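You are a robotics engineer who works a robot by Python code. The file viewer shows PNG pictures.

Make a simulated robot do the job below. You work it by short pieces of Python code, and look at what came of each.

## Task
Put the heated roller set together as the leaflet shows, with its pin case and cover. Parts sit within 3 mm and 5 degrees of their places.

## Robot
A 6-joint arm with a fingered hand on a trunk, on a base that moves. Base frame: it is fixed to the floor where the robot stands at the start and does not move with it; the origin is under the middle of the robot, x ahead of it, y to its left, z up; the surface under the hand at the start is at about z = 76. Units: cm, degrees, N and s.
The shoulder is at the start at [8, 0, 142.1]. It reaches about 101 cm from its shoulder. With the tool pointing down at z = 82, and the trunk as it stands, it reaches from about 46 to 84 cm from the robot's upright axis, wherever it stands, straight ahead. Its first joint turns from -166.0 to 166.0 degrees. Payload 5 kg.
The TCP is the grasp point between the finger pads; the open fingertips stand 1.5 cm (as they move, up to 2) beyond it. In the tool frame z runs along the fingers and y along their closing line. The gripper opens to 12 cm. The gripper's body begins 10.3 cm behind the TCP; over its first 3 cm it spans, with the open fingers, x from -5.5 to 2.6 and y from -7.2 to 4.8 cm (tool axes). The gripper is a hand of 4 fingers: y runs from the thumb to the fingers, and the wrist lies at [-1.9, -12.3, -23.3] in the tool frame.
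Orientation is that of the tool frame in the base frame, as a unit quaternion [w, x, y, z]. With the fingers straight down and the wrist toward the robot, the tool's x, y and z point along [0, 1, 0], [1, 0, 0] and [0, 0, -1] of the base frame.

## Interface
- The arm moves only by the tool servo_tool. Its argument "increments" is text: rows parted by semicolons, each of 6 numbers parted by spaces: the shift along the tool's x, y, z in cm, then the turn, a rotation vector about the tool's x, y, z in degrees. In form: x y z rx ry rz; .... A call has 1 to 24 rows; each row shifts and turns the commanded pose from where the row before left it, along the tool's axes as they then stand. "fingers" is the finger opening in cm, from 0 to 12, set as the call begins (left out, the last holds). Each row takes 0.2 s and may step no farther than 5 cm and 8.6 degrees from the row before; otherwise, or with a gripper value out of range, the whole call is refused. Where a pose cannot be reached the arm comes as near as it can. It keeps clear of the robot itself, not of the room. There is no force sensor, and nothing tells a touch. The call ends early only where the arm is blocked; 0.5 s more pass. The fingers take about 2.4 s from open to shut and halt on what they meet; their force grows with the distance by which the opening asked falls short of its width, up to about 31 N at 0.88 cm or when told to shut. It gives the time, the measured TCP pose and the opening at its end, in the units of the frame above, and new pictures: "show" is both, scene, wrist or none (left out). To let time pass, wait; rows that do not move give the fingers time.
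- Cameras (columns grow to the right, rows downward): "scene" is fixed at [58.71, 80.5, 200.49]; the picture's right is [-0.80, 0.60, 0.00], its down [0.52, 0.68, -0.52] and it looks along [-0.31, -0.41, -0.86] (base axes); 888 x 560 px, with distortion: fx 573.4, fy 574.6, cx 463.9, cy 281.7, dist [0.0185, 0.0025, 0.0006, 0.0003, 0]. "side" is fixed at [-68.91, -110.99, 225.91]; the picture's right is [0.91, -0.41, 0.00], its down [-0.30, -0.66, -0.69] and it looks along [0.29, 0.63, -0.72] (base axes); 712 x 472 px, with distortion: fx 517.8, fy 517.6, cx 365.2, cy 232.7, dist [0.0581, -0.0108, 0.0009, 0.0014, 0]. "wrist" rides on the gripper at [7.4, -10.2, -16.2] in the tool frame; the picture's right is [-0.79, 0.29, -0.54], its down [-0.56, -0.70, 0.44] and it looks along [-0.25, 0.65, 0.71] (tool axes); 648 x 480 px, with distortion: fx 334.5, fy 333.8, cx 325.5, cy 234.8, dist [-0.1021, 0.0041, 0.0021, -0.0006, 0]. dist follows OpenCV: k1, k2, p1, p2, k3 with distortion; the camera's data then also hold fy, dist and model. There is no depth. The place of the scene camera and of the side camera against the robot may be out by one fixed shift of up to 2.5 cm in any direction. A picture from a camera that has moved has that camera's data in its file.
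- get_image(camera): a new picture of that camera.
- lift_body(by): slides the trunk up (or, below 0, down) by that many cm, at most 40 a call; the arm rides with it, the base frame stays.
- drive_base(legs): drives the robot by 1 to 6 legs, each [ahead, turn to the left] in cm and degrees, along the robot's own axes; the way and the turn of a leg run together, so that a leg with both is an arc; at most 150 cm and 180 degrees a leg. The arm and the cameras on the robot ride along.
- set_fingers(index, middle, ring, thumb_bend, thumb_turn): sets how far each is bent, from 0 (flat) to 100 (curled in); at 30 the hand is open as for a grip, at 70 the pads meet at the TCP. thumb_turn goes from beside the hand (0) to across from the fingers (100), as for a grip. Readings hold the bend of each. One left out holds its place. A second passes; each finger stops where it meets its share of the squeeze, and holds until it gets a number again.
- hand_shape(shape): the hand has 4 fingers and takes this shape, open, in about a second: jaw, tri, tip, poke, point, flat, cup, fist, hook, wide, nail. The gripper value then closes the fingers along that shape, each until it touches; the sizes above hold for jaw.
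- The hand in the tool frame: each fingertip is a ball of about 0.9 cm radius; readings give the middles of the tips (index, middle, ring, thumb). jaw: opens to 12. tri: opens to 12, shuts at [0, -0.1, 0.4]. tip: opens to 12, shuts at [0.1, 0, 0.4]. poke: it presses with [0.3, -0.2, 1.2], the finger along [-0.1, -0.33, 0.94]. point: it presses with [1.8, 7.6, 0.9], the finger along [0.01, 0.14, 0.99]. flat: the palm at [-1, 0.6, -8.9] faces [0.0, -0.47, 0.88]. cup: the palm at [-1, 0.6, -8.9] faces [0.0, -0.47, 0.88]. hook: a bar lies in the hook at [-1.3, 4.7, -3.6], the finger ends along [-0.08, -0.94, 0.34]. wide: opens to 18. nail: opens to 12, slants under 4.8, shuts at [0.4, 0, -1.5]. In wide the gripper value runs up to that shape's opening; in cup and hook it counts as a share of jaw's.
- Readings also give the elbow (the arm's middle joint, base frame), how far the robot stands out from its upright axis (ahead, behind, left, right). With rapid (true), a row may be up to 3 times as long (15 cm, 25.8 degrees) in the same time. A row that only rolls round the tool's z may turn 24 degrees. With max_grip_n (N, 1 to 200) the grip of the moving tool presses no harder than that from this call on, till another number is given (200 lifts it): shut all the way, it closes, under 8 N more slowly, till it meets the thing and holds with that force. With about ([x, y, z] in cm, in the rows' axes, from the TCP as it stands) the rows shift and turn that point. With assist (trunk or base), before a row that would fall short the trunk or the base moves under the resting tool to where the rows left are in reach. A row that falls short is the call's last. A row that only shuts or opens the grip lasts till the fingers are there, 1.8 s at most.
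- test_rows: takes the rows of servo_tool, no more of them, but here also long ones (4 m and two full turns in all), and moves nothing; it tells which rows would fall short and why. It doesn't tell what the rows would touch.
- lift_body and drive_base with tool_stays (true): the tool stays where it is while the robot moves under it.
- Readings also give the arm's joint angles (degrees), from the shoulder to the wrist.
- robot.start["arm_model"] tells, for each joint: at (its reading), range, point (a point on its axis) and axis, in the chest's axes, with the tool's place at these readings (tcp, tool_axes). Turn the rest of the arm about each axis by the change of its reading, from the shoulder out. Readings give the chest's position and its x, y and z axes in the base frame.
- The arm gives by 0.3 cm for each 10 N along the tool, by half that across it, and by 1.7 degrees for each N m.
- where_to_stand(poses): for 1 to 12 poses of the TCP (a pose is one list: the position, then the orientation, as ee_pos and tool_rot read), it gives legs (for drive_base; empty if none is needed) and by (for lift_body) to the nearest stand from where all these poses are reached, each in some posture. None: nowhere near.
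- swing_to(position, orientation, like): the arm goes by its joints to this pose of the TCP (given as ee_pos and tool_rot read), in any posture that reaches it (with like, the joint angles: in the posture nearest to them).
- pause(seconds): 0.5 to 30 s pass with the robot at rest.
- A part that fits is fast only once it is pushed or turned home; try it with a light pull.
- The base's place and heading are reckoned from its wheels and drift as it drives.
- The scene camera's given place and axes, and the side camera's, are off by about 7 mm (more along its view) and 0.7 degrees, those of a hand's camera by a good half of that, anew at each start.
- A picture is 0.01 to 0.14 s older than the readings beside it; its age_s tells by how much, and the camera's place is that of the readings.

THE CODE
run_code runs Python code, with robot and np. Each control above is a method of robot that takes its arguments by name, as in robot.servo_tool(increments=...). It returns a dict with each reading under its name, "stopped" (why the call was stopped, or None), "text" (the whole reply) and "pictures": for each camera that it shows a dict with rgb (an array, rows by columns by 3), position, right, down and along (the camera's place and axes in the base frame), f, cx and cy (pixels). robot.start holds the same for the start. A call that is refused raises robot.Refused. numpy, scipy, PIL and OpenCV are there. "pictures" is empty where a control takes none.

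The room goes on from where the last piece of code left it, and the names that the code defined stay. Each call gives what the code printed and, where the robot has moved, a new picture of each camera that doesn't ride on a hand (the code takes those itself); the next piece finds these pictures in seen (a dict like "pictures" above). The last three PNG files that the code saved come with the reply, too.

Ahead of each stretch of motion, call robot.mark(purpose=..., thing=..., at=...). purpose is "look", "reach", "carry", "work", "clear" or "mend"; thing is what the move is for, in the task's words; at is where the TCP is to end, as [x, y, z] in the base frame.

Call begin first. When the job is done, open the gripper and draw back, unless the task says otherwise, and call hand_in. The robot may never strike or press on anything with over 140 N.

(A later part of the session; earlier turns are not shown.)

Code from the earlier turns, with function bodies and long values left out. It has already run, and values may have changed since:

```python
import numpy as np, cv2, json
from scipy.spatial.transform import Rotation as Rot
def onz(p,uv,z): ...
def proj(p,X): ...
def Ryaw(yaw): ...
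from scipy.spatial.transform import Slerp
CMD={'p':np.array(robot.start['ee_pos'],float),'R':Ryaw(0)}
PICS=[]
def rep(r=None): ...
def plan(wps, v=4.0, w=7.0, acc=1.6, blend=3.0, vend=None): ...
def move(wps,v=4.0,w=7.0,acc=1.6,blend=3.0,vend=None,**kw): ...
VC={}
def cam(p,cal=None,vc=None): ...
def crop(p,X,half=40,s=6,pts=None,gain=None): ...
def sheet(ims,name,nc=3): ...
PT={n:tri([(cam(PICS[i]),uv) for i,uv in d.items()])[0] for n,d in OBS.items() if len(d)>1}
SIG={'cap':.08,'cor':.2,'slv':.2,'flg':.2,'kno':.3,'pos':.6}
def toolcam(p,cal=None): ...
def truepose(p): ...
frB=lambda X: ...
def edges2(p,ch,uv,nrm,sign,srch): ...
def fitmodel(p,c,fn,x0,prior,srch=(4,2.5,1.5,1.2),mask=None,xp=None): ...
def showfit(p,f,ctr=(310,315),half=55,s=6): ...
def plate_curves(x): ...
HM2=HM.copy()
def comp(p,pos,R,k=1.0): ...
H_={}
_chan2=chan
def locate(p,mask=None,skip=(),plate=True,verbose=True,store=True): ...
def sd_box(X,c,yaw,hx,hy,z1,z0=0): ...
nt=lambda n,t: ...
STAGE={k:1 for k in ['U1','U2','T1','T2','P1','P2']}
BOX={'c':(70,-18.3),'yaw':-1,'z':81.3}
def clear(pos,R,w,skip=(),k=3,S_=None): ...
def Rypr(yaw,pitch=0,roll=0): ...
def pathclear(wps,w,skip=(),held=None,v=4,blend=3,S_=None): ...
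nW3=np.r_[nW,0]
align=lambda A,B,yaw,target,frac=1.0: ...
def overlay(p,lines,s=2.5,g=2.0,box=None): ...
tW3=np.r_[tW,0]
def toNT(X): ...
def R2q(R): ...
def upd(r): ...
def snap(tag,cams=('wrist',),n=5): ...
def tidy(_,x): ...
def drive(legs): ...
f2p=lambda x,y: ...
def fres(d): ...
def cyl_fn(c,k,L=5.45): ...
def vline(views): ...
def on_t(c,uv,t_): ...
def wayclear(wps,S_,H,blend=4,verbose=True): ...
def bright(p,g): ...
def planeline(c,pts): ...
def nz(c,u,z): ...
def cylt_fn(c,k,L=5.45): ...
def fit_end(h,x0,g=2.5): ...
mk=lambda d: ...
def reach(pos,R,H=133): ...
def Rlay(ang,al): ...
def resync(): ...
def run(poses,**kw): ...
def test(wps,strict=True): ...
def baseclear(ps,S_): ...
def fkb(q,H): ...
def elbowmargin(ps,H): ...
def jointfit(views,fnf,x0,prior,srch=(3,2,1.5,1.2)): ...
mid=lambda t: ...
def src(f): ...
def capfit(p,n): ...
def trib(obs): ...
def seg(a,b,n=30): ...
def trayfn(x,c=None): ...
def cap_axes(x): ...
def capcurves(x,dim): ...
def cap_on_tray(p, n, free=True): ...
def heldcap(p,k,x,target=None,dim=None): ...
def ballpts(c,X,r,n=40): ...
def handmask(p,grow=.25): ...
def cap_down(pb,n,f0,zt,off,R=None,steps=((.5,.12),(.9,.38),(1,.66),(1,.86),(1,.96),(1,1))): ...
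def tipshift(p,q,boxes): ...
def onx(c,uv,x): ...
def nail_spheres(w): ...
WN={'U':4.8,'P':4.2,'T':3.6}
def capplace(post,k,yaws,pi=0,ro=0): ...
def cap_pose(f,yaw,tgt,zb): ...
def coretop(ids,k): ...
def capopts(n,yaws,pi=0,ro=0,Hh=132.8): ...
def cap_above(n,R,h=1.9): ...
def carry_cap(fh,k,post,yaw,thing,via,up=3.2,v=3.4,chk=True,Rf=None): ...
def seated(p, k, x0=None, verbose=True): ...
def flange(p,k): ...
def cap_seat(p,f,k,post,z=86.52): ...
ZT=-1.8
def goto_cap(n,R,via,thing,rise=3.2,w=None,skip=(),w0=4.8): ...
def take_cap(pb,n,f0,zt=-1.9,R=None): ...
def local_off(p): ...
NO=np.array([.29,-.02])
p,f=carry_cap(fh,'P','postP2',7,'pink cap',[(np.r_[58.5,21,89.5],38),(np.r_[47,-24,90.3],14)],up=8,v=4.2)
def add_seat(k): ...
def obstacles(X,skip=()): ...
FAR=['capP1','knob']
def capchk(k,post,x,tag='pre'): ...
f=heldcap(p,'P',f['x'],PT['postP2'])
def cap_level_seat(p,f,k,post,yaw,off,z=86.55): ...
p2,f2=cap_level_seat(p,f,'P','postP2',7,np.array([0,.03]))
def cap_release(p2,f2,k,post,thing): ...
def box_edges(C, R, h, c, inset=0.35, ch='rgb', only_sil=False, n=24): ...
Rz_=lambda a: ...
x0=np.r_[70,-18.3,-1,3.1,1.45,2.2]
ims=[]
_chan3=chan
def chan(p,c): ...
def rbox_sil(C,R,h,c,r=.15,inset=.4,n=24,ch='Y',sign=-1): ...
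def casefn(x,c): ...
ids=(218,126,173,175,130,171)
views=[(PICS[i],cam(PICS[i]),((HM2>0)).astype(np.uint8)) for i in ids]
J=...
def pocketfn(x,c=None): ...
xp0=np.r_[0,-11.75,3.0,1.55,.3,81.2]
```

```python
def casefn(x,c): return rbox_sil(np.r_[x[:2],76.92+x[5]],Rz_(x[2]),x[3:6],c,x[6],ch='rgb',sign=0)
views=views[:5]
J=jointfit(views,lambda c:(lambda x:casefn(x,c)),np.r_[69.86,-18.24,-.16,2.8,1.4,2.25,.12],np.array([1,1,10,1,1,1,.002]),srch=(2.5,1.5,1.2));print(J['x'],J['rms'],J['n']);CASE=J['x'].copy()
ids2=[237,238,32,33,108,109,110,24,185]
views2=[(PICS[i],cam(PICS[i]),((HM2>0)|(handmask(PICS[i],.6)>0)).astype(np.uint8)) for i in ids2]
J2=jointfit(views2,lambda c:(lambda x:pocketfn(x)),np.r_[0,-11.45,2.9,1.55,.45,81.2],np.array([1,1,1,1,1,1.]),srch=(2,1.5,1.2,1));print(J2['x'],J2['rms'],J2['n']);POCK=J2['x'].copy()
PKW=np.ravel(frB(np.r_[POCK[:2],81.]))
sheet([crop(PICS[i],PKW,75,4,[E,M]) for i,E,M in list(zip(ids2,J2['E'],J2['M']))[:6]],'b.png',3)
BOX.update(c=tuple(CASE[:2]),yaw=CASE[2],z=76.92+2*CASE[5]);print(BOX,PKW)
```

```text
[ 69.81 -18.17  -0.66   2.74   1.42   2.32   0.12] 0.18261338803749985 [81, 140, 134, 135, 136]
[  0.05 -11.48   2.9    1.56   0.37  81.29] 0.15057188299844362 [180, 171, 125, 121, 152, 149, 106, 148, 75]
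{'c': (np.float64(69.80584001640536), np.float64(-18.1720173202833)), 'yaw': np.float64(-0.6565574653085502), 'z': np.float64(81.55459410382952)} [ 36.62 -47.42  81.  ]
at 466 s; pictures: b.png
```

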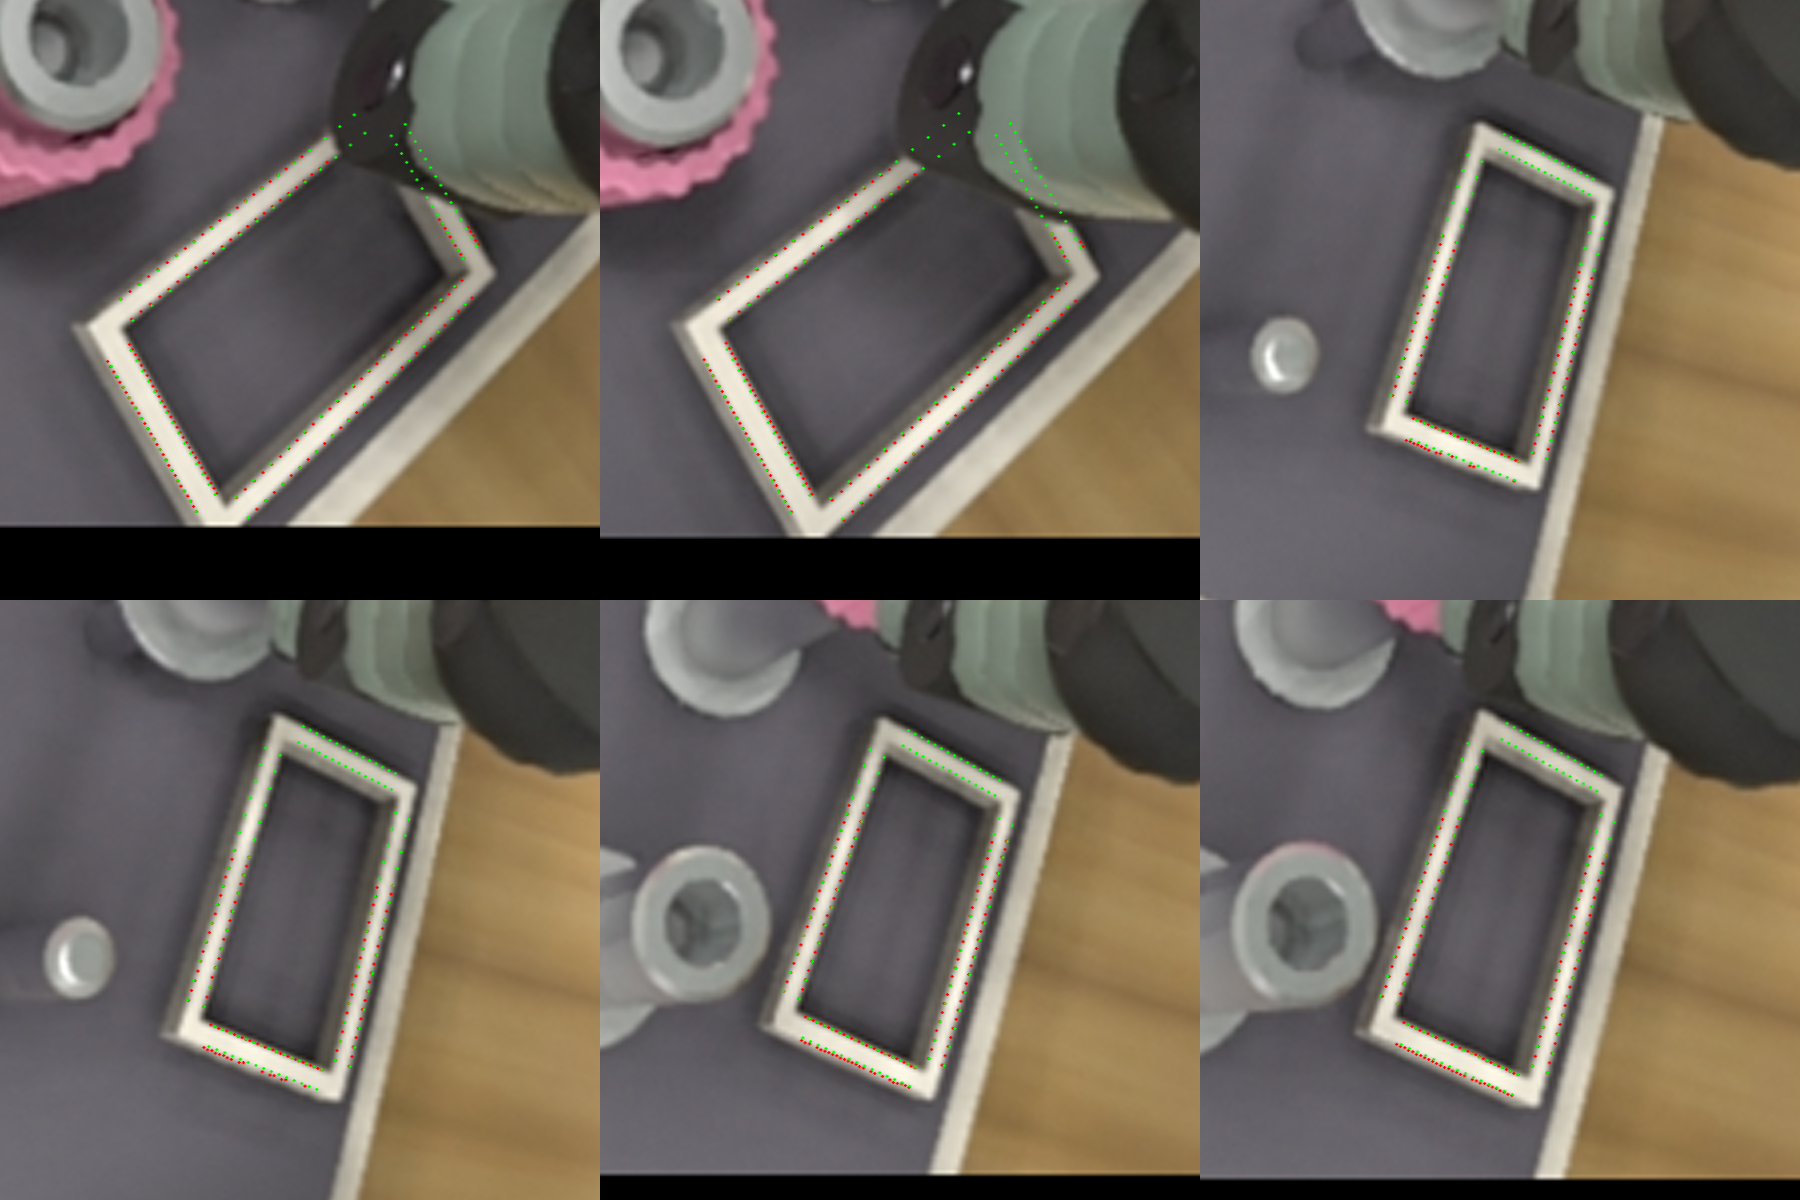

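```python
_obst2=obstacles
def obstacles(X,skip=()):
    o=_obst2(X,list(skip)+['box'])
    if 'box' not in skip: o['box']=sd_box(X,BOX['c'],BOX['yaw'],2.76,1.44,BOX['z'])
    return o
def chain_(o,pts,n=4):
    for a,b in zip(pts[:-1],pts[1:]):
        for t in np.linspace(0,1,n): o.append(np.array(a)*(1-t)+np.array(b)*t)
def point_spheres():
    o=[]
    chain_(o,[(1.79,7.47,0,.9),(1.77,7.15,-2.3,1.0),(1.7,6.6,-5.2,1.2),(1.0,3.4,-9.4,1.6)])
    chain_(o,[(0,.5,-2.5,1.1),(0,-2.5,-3,1.3),(0,-4.6,-6,1.5),(0,-4,-9,1.9),(0,-3.8,-11.5,1.9)])
    for x in(-3.3,-1.2): chain_(o,[(x,-.5,-6,.9),(x,.2,-4.2,1),(x,3.3,-4.1,1.1),(x-.3,3,-9.4,1.6)],3)
    for x0,x1 in((.7,-.6),(-1.5,-1.9),(-3.8,-3.1)): chain_(o,[(x0,2.2,-10.8,2.1),(x1,-7,-17.5,2.9)],6)
    chain_(o,[(-1.9,-9.5,-19.6,3.4),(-1.9,-13,-24.2,4),(-1.9,-16.5,-28.9,5.5)],3)
    chain_(o,[(7.4,-11.1,-17.4,2.2),(4.5,-11,-19,1)],2)
    return np.array(o)
SP=point_spheres();TB=np.array([1.79,7.47,0])
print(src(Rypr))
for yaw in(-90,-82,-74,-66):
    for pi,ro in((0,0),(6,0),(6,5),(12,0),(0,6),(12,-5)):
        R=Rypr(yaw,pi,ro);pos=PT['capP1']+[0,0,.88]-.3*nW3-R@TB
        print(yaw,pi,ro,clear(pos,R,0,['capP1'],3,SP),reach(pos,R,132.8))
END=np.r_[nt(74,15)[:2],77.96];print(END)
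for yaw in(-70,-60,-50,-40):
    R=Rypr(yaw,6,0);pos=END+[0,0,.88]-R@TB;print('end',yaw,clear(pos,R,0,['capP1'],3,SP),reach(pos,R,132.8))
    R=Ryaw(yaw);pos=END-R@np.r_[NO,ZT];print('   pick',clear(pos,R,0,['capP1'],3,nail_spheres(4.2)),reach(pos,R,132.8))
```

```text
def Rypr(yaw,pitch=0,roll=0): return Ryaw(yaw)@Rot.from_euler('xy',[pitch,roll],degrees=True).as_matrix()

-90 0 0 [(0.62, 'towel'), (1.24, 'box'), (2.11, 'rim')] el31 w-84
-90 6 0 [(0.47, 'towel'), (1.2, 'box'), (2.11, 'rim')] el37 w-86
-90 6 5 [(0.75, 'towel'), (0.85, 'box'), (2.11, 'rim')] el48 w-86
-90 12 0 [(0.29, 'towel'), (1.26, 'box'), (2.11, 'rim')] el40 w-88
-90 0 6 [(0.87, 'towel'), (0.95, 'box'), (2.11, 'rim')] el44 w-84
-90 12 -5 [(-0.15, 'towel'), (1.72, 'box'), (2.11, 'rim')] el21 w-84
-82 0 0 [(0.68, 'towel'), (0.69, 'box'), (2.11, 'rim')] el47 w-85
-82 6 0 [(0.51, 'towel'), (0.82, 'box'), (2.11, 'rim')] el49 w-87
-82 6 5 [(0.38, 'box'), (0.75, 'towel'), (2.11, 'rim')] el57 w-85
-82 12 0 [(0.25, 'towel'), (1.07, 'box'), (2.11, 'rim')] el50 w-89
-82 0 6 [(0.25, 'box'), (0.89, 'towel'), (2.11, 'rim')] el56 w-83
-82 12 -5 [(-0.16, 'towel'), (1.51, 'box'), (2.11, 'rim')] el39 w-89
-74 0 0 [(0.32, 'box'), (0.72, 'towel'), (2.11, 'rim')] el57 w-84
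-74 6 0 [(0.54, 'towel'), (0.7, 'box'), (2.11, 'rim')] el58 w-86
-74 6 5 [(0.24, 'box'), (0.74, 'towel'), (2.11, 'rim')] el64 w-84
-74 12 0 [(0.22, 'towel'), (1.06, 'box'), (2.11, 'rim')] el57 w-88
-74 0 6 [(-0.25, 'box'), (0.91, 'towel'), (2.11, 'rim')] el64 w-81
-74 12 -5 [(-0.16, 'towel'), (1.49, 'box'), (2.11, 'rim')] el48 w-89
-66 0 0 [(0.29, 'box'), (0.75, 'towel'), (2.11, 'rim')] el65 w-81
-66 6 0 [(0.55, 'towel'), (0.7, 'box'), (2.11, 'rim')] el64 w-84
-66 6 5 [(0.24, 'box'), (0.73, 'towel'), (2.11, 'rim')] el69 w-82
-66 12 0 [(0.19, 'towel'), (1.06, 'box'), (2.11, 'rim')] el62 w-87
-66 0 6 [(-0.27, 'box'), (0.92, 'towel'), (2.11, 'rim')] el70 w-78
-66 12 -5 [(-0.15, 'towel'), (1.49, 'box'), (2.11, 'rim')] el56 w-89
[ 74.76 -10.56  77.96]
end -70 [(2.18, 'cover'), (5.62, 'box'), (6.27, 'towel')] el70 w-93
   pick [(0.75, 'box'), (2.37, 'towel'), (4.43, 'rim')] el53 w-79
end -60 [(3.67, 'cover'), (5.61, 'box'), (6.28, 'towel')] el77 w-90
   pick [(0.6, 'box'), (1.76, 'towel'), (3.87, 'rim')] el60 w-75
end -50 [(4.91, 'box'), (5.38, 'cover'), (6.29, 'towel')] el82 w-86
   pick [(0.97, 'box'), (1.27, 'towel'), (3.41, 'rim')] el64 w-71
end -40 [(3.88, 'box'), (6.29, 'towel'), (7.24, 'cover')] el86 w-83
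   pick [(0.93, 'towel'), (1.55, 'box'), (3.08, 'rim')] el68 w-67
at 466 s; pictures: none, as the robot has not moved
```

```python
add_seat('P2')
Rd=Rypr(-82,2,0);cp=PT['capP1']+[0,0,.88]-.3*nW3-Rd@TB+[.15,0,.5]
hv=cp+[0,0,4.5]-2.2*nW3+1.2*tW3
c_=CMD['p'].copy();R0=CMD['R']
wps=[(c_+[0,0,3.8],R0),(np.r_[56,-26,89.8],-30),(hv+[-3,0,2.5],-75),(hv,Rd)]
pathclear(wps,0,['postP2'],S_=nail_spheres(4.2));test(wps+[(cp,Rd)]);print(clear(hv-[0,0,.5],Rd,0,[],3,SP),hv)
robot.mark(purpose='reach',thing='pink cap',at=tidy(0,cp))
ps=[(c_+[0,0,.5],R0)];CMD['p']=ps[0][0];ps+=plan(wps,v=4,acc=1.4,blend=3);CMD['p']=c_
run(ps)
r=upd(robot.hand_shape(shape='point'));rep();print(r['fingertips'])
pp=snap('point');locate(pp,plate=False)
c=toolcam(pp)
sheet([crop(pp,(340,250),200,3,[np.vstack([ballpts(c,s[:3],s[3],24) for s in SP[[0,3,7,12,15,19,28,30,31,33,37,39]]])])],'a.png',1)
```

```text
[((2.55, 0.0), 'postT2'), ((2.84, 0.31), 'postU2'), ((2.91, 0.0), 'postP1'), ((4.24, 0.28), 'postU1'), ((4.27, 0.19), 'postT1')]
[(2.64, 'towel'), (3.23, 'box'), (4.55, 'capP1')] [ 73.49 -10.05  84.1 ]
t 470.2 pos [73.36, -10.06, 83.54] err [-0.13 -0.01 -0.56] rot err [-0.32  0.54 -0.09] w 4.23 H 132.8 stop None q [-1.9, 40.0, 0.0, 61.6, -35.2, -96.0, 77.4]
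t 471.8 pos [73.38, -10.04, 83.56] err [-0.11  0.01 -0.54] rot err [-0.31  0.42 -0.1 ] w 0.0 H 132.8 stop None q [-1.9, 40.0, 0.0, 61.7, -35.2, -96.0, 77.3]
[[1.79, 7.54, -0.12], [-1.28, -0.9, -6.46], [-3.26, -1.22, -6.97], [2.28, 3.94, -3.18]]
view 240 vc [-0.02  0.02 -0.01  0.01  0.   -0.  ] sd [0.04 0.06 0.07] plate n 0 rms 0.00 capP1[0.  0.1]
  true-cmd [-0.26  0.08 -0.56] [-0.34  0.42  0.05]
at 472 s; pictures: scene, side, a.png
```

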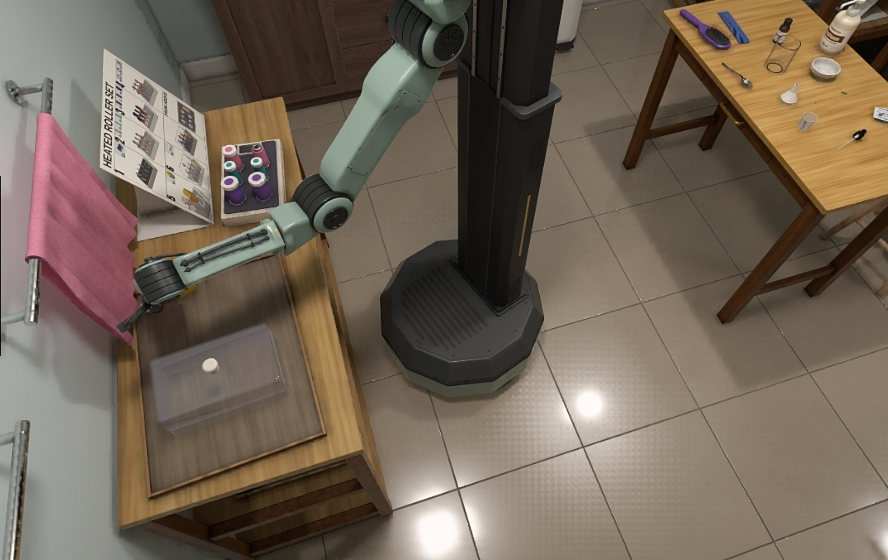

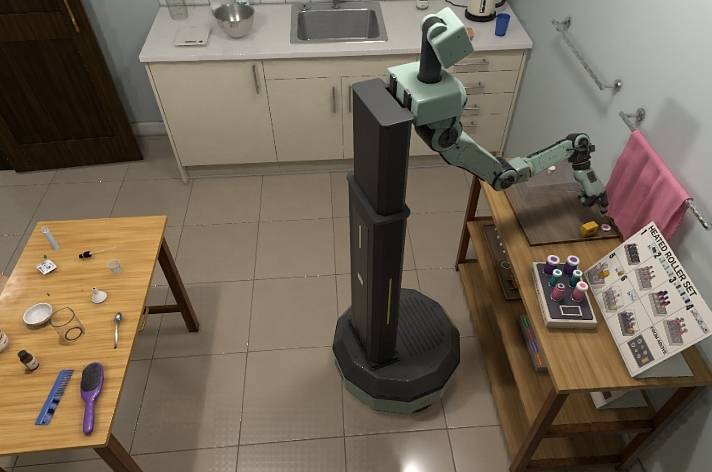

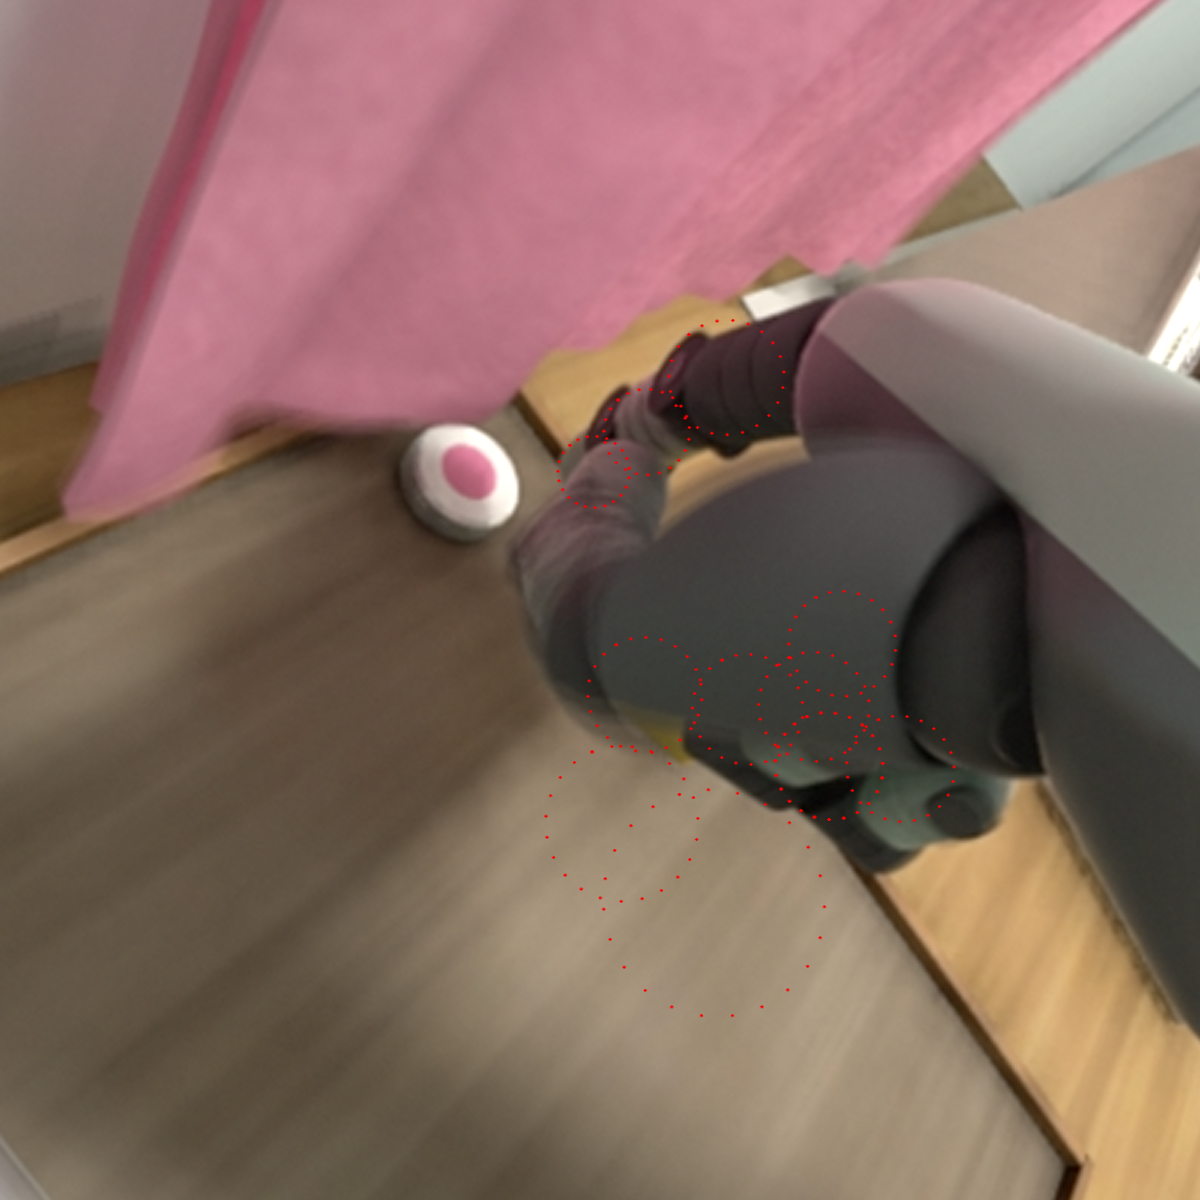

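```python
upd(robot.get_image(camera='wrist')) if False else None
pp=snap('point b');locate(pp,plate=False)
def edgepts(p,pts,z): return toNT(np.vstack([onz(cam(p),np.array(u,float),z) for u in pts]))
# towel's lower edge as seen here, for several heights, drawn into other views
E=[(140+x/3,50+y/3) for x,y in((70,515),(150,505),(230,450),(270,425),(330,425),(400,425),(480,415),(520,385),(555,352),(610,345),(670,300),(740,295))]
L=[]
for z in(81,82,83):
    X=np.vstack([onz(cam(pp),np.array(u),z) for u in E]);L.append(X);print(z,toNT(X)[:,:2].round(1).tolist())
sheet([overlay(pp,L,1.5,2.0)]+[overlay(PICS[i],L,1.5,2.0) for i in(218,173,182)],'a.png',2)
```

```text
view 241 vc [-0.02  0.02 -0.01  0.01  0.   -0.  ] sd [0.04 0.06 0.07] plate n 0 rms 0.00 capP1[-0.   0.1]
  true-cmd [-0.26  0.08 -0.56] [-0.33  0.42  0.05]
81 [[82.0, 20.2], [81.5, 18.6], [82.1, 16.3], [82.3, 15.0], [81.8, 13.6], [81.1, 11.8], [80.6, 9.2], [81.0, 7.3], [81.5, 5.2], [81.1, 2.8], [81.9, -1.4], [81.1, -5.4]]
82 [[81.6, 20.6], [81.2, 19.1], [81.7, 16.9], [81.9, 15.7], [81.4, 14.3], [80.8, 12.6], [80.3, 10.2], [80.6, 8.3], [81.2, 6.3], [80.8, 4.1], [81.5, 0.1], [80.8, -3.7]]
83 [[81.2, 21.0], [80.8, 19.6], [81.3, 17.5], [81.5, 16.3], [81.1, 15.0], [80.5, 13.4], [80.0, 11.1], [80.3, 9.4], [80.8, 7.5], [80.4, 5.4], [81.1, 1.6], [80.5, -2.0]]
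at 473 s; pictures: a.png
```

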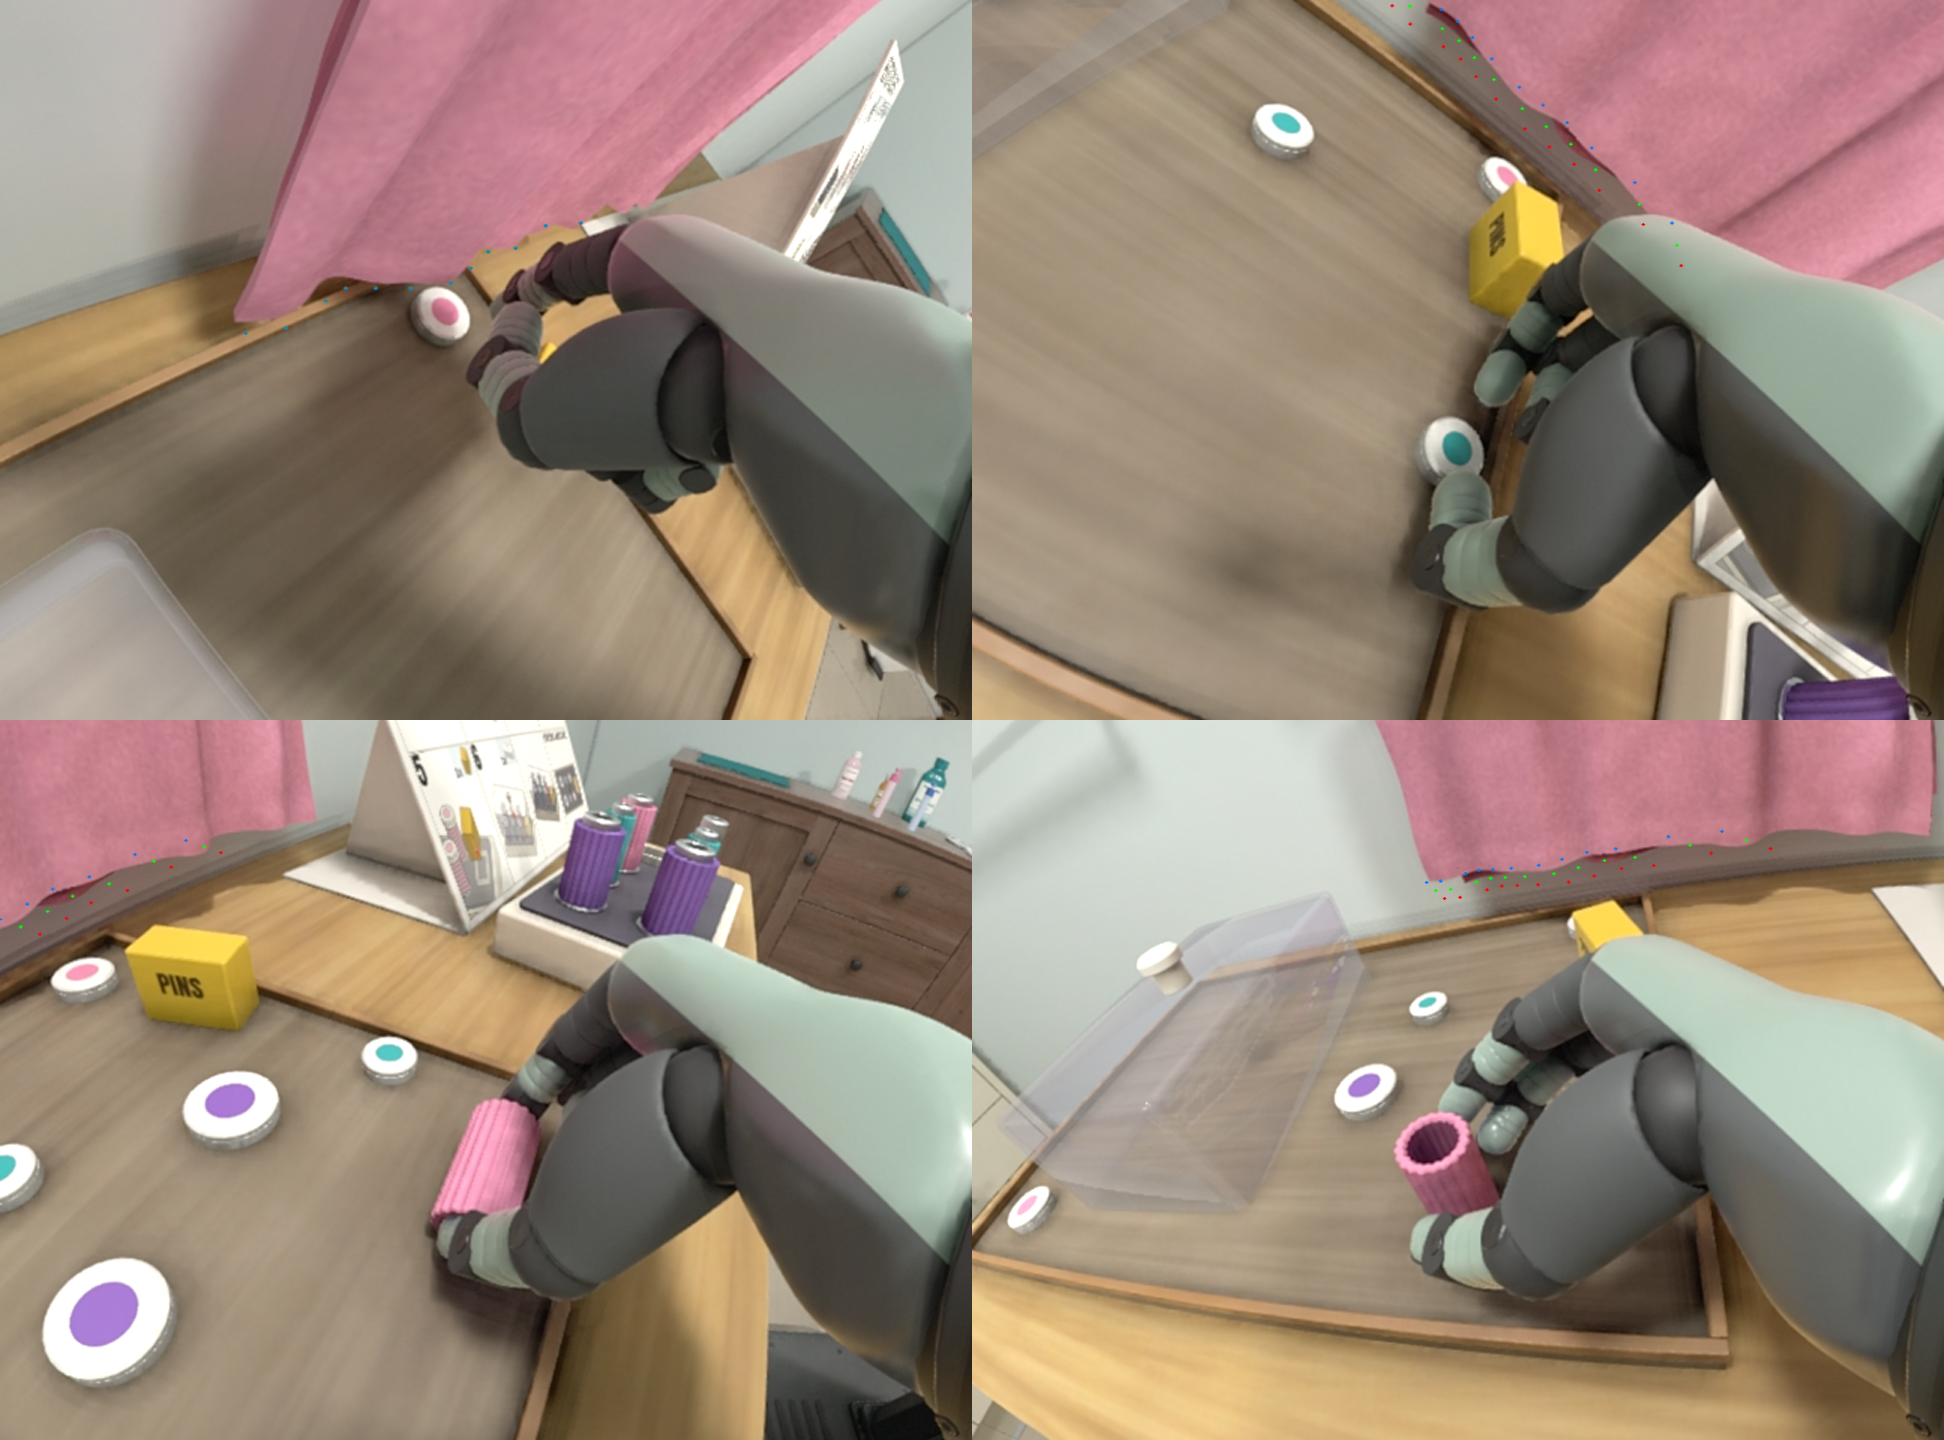

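```python
pp=snap('point c');locate(pp,plate=False)
print('towel still moving:',np.abs(pp['f32']-PICS[241]['f32'])[150:230,140:320].mean())
r=upd(robot.servo_tool(increments='0 0 0 0 0 0')) if False else None
f0=cap_on_tray(pp,'capP1');PT['capP1']=f0['w']
TB=np.array([1.8,7.5,-.05])
Rd=Rypr(-85,2,2);tgt=PT['capP1']-.6*nW3+[0,0,.92]
print(clear(tgt-Rd@TB,Rd,0,['capP1'],3,SP),reach(tgt-Rd@TB,Rd,132.8))
pos,R2=comp(pp,tgt+[0,0,.35]-Rd@TB,Rd)
wps=[(pos+[0,0,1.3]-.5*nW3+.2*tW3,R2),(pos,R2)];test(wps+[(pos-[0,0,.5],R2)])
move(wps,v=1.8,acc=.7,blend=1)
a=snap('over capP1');locate(a,plate=False,skip=['capP1']);print(a['tips'])
f1=cap_on_tray(a,'capP1')
sheet([crop(a,(340,205),60,8,[f1['E'],f1['M']]),crop(a,(340,250),160,3)],'a.png',2)
```

```text
view 242 vc [-0.02  0.02 -0.01  0.01  0.   -0.  ] sd [0.04 0.06 0.07] plate n 0 rms 0.00 capP1[-0.   0.1]
  true-cmd [-0.26  0.08 -0.56] [-0.33  0.42  0.05]
towel still moving: 3.5548332
capP1 moved [ 0.   -0.01] dims [0.93 1.8  0.16] rms 0.04 [72, 111] in tool [3.59 9.96 5.25 0.01 0.03]
[(0.82, 'box'), (1.02, 'towel'), (2.4, 'rim')] el48 w-86
t 474.1 pos [75.06, -11.85, 79.44] err [-0.29 -0.11 -0.5 ] rot err [-0.1   0.29 -0.19] w 0.0 H 132.8 stop None q [-0.1, 42.6, 0.0, 49.7, -34.3, -87.0, 85.2]
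view 243 vc [0. 0. 0. 0. 0. 0.] sd [0.08 0.08 0.08] plate n 0 rms 0.00 
  true-cmd [-0.41 -0.14 -0.55] [-0.03  0.36 -0.09]
[[ 1.8   7.49 -0.01]
 [-1.3  -0.79 -6.85]
 [-3.37 -1.18 -7.46]
 [ 2.08  3.61 -3.18]]
capP1 moved [-0.12 -0.11] dims [0.95 1.81 0.16] rms 0.06 [40, 58] in tool [ 2.36  7.68  1.21 -0.04  0.04]
at 474 s; pictures: scene, side, a.png
```

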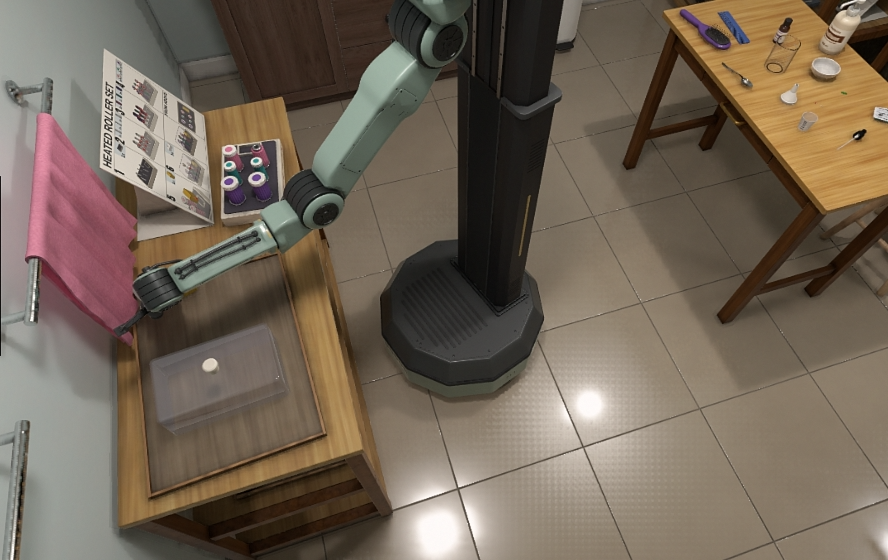

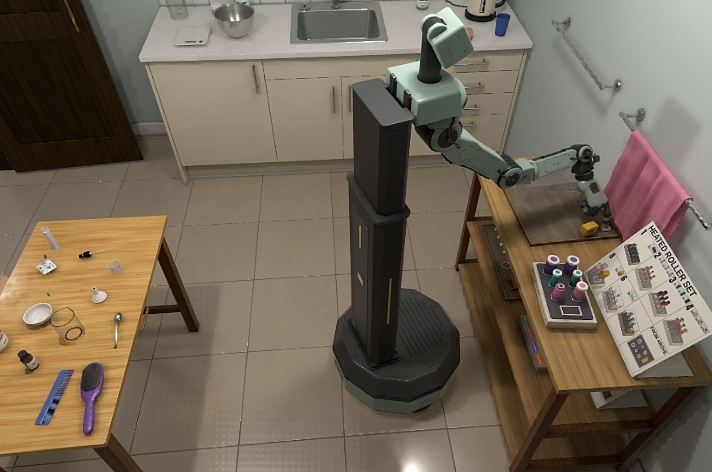

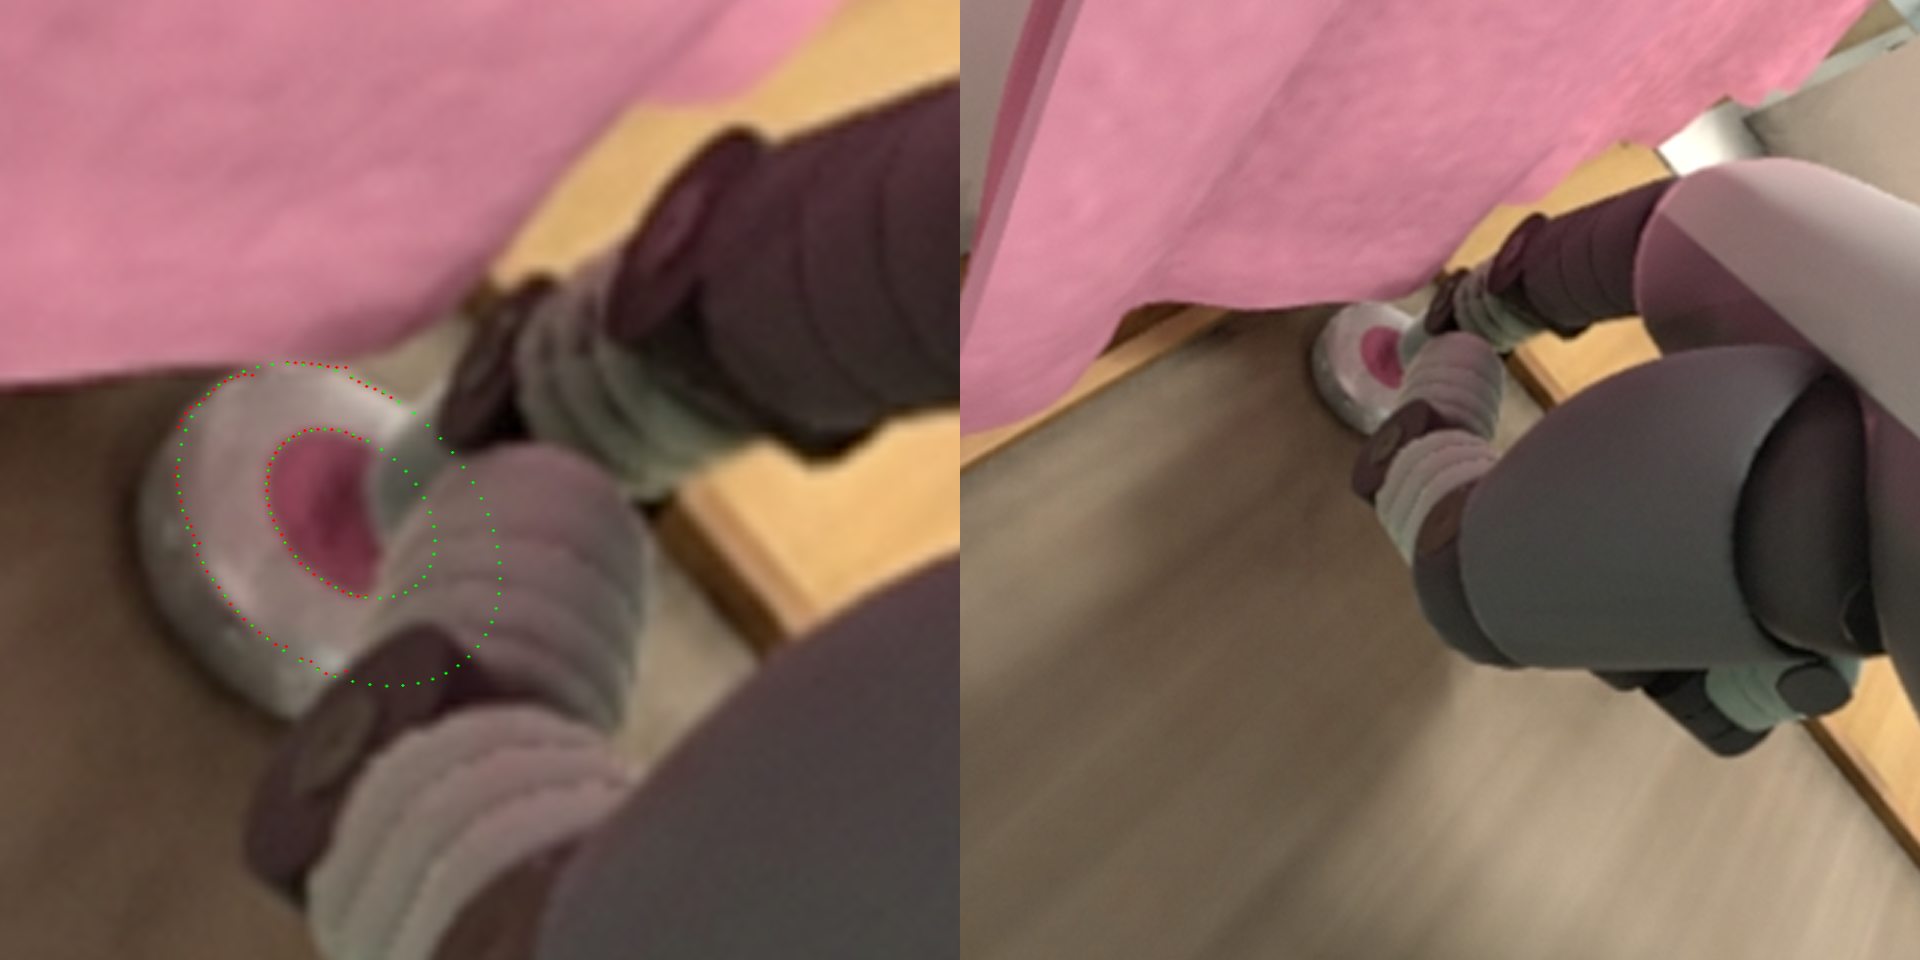

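```python
robot.mark(purpose='work',thing='pink cap',at=tidy(0,END-Rypr(-60,2,0)@TB+[0,0,.9]))
tip0=CMD['p']+CMD['R']@TB;R0=CMD['R'].copy();dv=np.r_[(END-PT['capP1'])[:2],-.08]
def dragpose(s,dz=-.48):
    R=Rz_(25*max(0,(s-.3)/.7))@R0;return tip0+[0,0,dz]+dv*s-R@TB,R
print([clear(dragpose(s)[0]+[-.3,0,-.45],dragpose(s)[1],0,['capP1'],1,SP) for s in(0,.2,.4,.6,.8,1)])
run([dragpose(0,-.28),dragpose(0),dragpose(.03),dragpose(.1),dragpose(.19),dragpose(.27),dragpose(.32)])
b=snap('drag 1');locate(b,plate=False,skip=['capP1']);print(b['tips'][0])
H_['dim']=np.array([.93,1.8,.16]);fb=heldcap(b,'P',f1['xt']+[0,0,-.4,0,0])
sheet([crop(a,(340,205),60,8),crop(b,(340,205),60,8,[fb['E'],fb['M']])],'a.png',2)
```

```text
[[(0.7, 'box')], [(2.14, 'box')], [(2.63, 'box')], [(3.1, 'box')], [(3.89, 'cover')], [(3.55, 'cover')]]
t 475.9 pos [73.89, -9.1, 78.94] err [-0.3  -0.09 -0.5 ] rot err [-0.23  0.16 -0.22] w 0.0 H 132.8 stop None q [-2.6, 39.9, 0.0, 54.0, -34.7, -89.2, 86.2]
view 244 vc [0. 0. 0. 0. 0. 0.] sd [0.08 0.08 0.08] plate n 0 rms 0.00 
  true-cmd [-0.21 -0.01 -0.54] [-0.19  0.07 -0.29]
[ 1.8   7.49 -0.01]
cap in tool [2.42 8.23 1.06] lean [13.9  18.07] rms 0.16 [16, 57] world tilt 21.7 bottom [ 77.5  -17.18  76.67]
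at 476 s; pictures: scene, side, a.png
```

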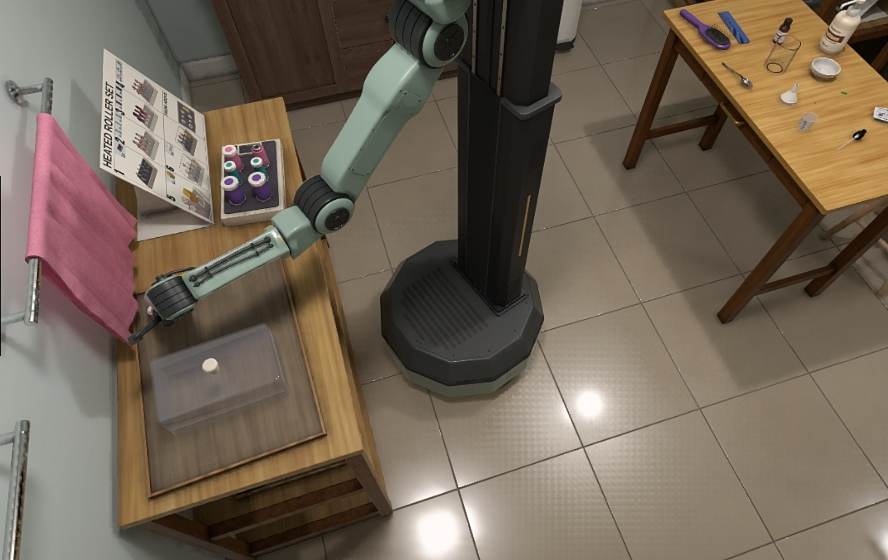

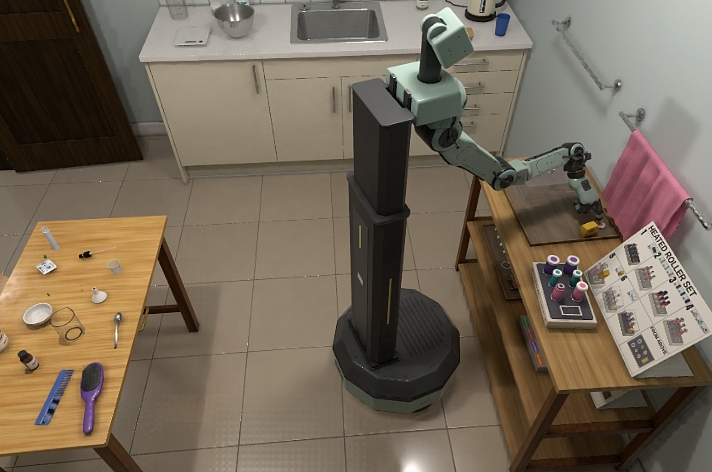

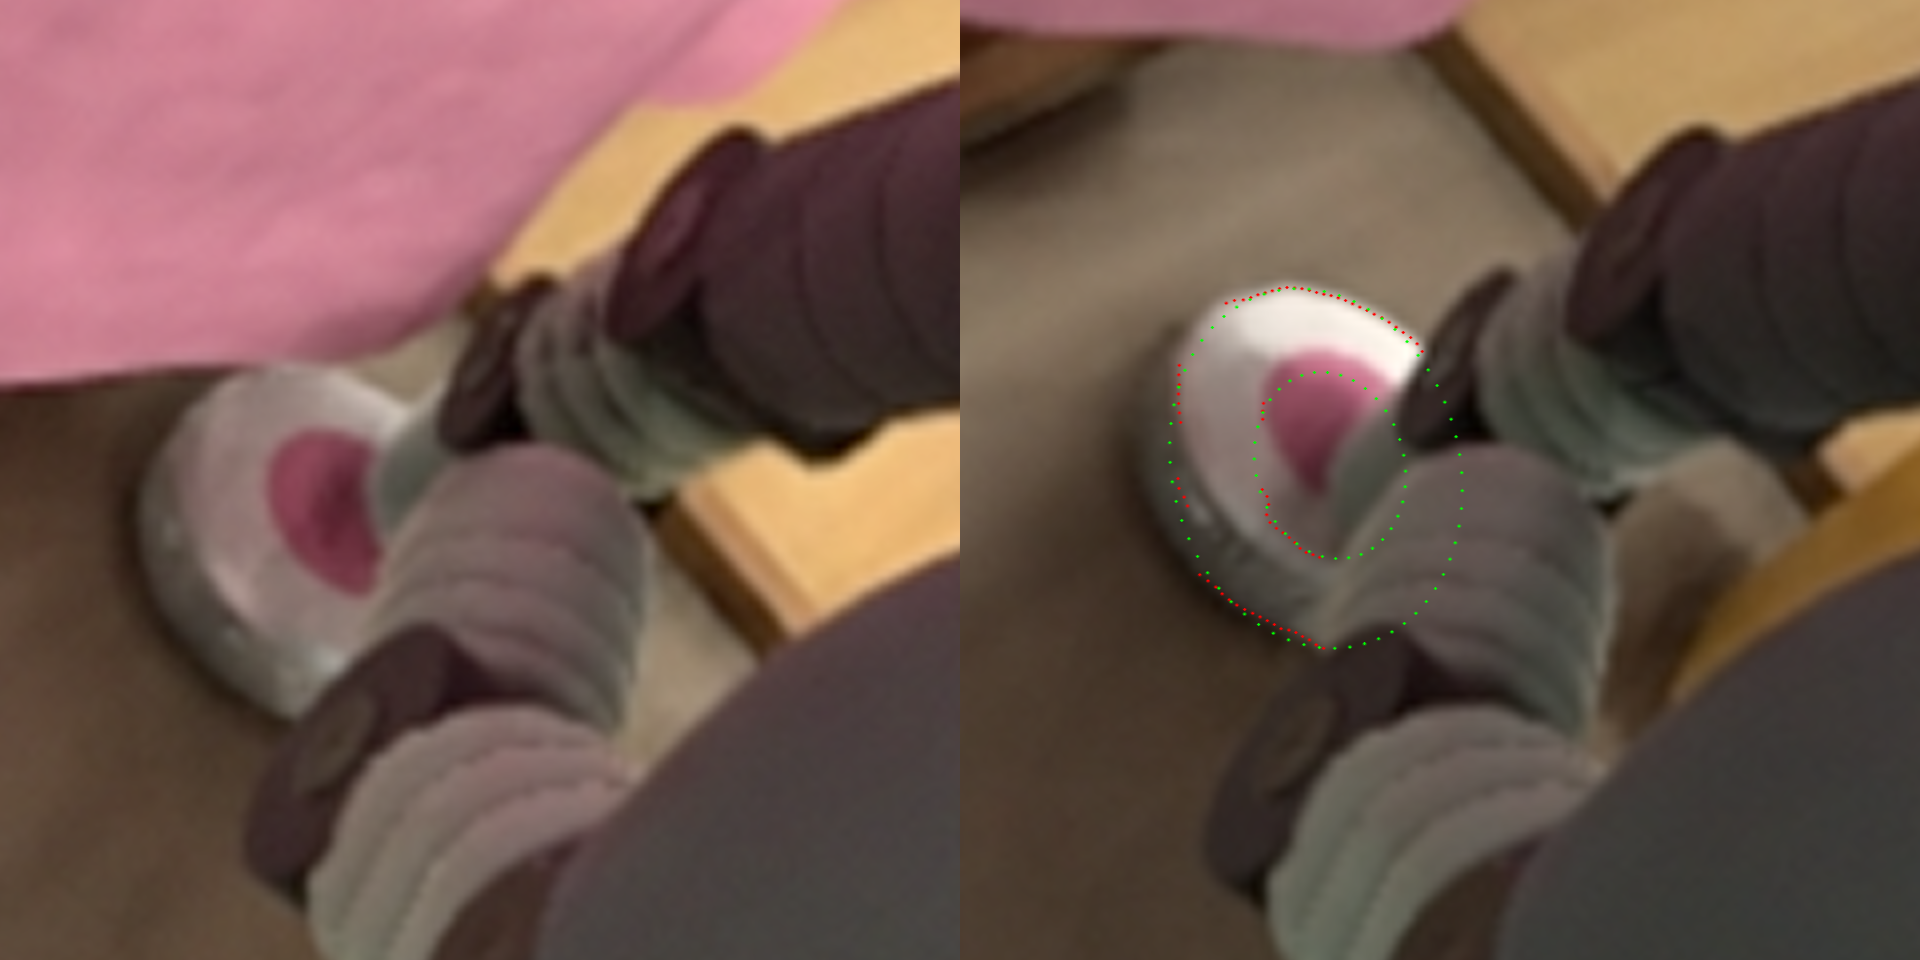

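```python
def flatcap(p,uv,k='P',dim=(.93,1.8,.16)):
    c=toolcam(p);a_,Rr=truepose(p);u=Rr.T@[0,0,-1.];tl=u[:2]/u[2]
    xx=lambda y:np.r_[Rr.T@(np.r_[y[:2],77.96]-a_),tl]
    m=np.zeros((480,648),np.uint8);cv2.fillPoly(m,[np.array([(323,230),(322,206),(334,188),(345,175),(400,150),(420,280),(310,280),(310,235)],np.int32)],1)
    X0=onz(cam(p),np.array(uv,float),77.96)[0]
    f=fitmodel(p,c,lambda y:capcurves(xx(y),dim),X0[:2],np.array([2,2.]),srch=(4,2.5,1.5,1.2),mask=m)
    f['w']=np.r_[f['x'],77.96];f['xt']=xx(f['x']);tip=a_+Rr@TB
    print('cap',f['w'],toNT(f['w'])[0,:2],'rms %.2f'%f['rms'],f['n'],'tip-cap',tip-f['w']);return f
fa_=flatcap(a,(324,209));fb=flatcap(b,(328,199))
sheet([crop(a,(340,205),60,8,[fa_['E'],fa_['M']]),crop(b,(340,205),60,8,[fb['E'],fb['M']])],'a.png',2)
for n_,t_ in((75.5,13),(75,14),(74.5,14.5)):
    X=np.r_[nt(n_,t_)[:2],77.96]
    for yaw in(-70,-60,-50,-40,-30):
        R=Ryaw(yaw);pos=X-R@np.r_[NO,ZT];print(n_,t_,yaw,clear(pos,R,0,['capP1'],2,nail_spheres(4.2)))
```

```text
cap [ 78.01 -19.27  77.96] [79.97  7.88] rms 0.07 [37, 58] tip-cap [-0.63  0.08  1.25]
cap [ 77.3  -17.12  77.96] [78.58  9.66] rms 0.07 [34, 63] tip-cap [-0.82  0.8   0.78]
75.5 13 -70 [(-0.41, 'box'), (0.89, 'towel')]
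75.5 13 -60 [(-0.19, 'box'), (0.28, 'towel')]
75.5 13 -50 [(-0.19, 'towel'), (0.27, 'box')]
75.5 13 -40 [(-0.51, 'towel'), (0.21, 'box')]
75.5 13 -30 [(-0.68, 'towel'), (0.33, 'box')]
75 14 -70 [(-0.3, 'box'), (1.38, 'towel')]
75 14 -60 [(0.26, 'box'), (0.77, 'towel')]
75 14 -50 [(0.29, 'towel'), (0.68, 'box')]
75 14 -40 [(-0.05, 'towel'), (1.06, 'box')]
75 14 -30 [(-0.23, 'towel'), (1.08, 'box')]
74.5 14.5 -70 [(0.14, 'box'), (1.88, 'towel')]
74.5 14.5 -60 [(0.27, 'box'), (1.26, 'towel')]
74.5 14.5 -50 [(0.78, 'towel'), (0.9, 'box')]
74.5 14.5 -40 [(0.44, 'towel'), (1.22, 'box')]
74.5 14.5 -30 [(0.25, 'towel'), (1.5, 'box')]
at 476 s; pictures: a.png
```

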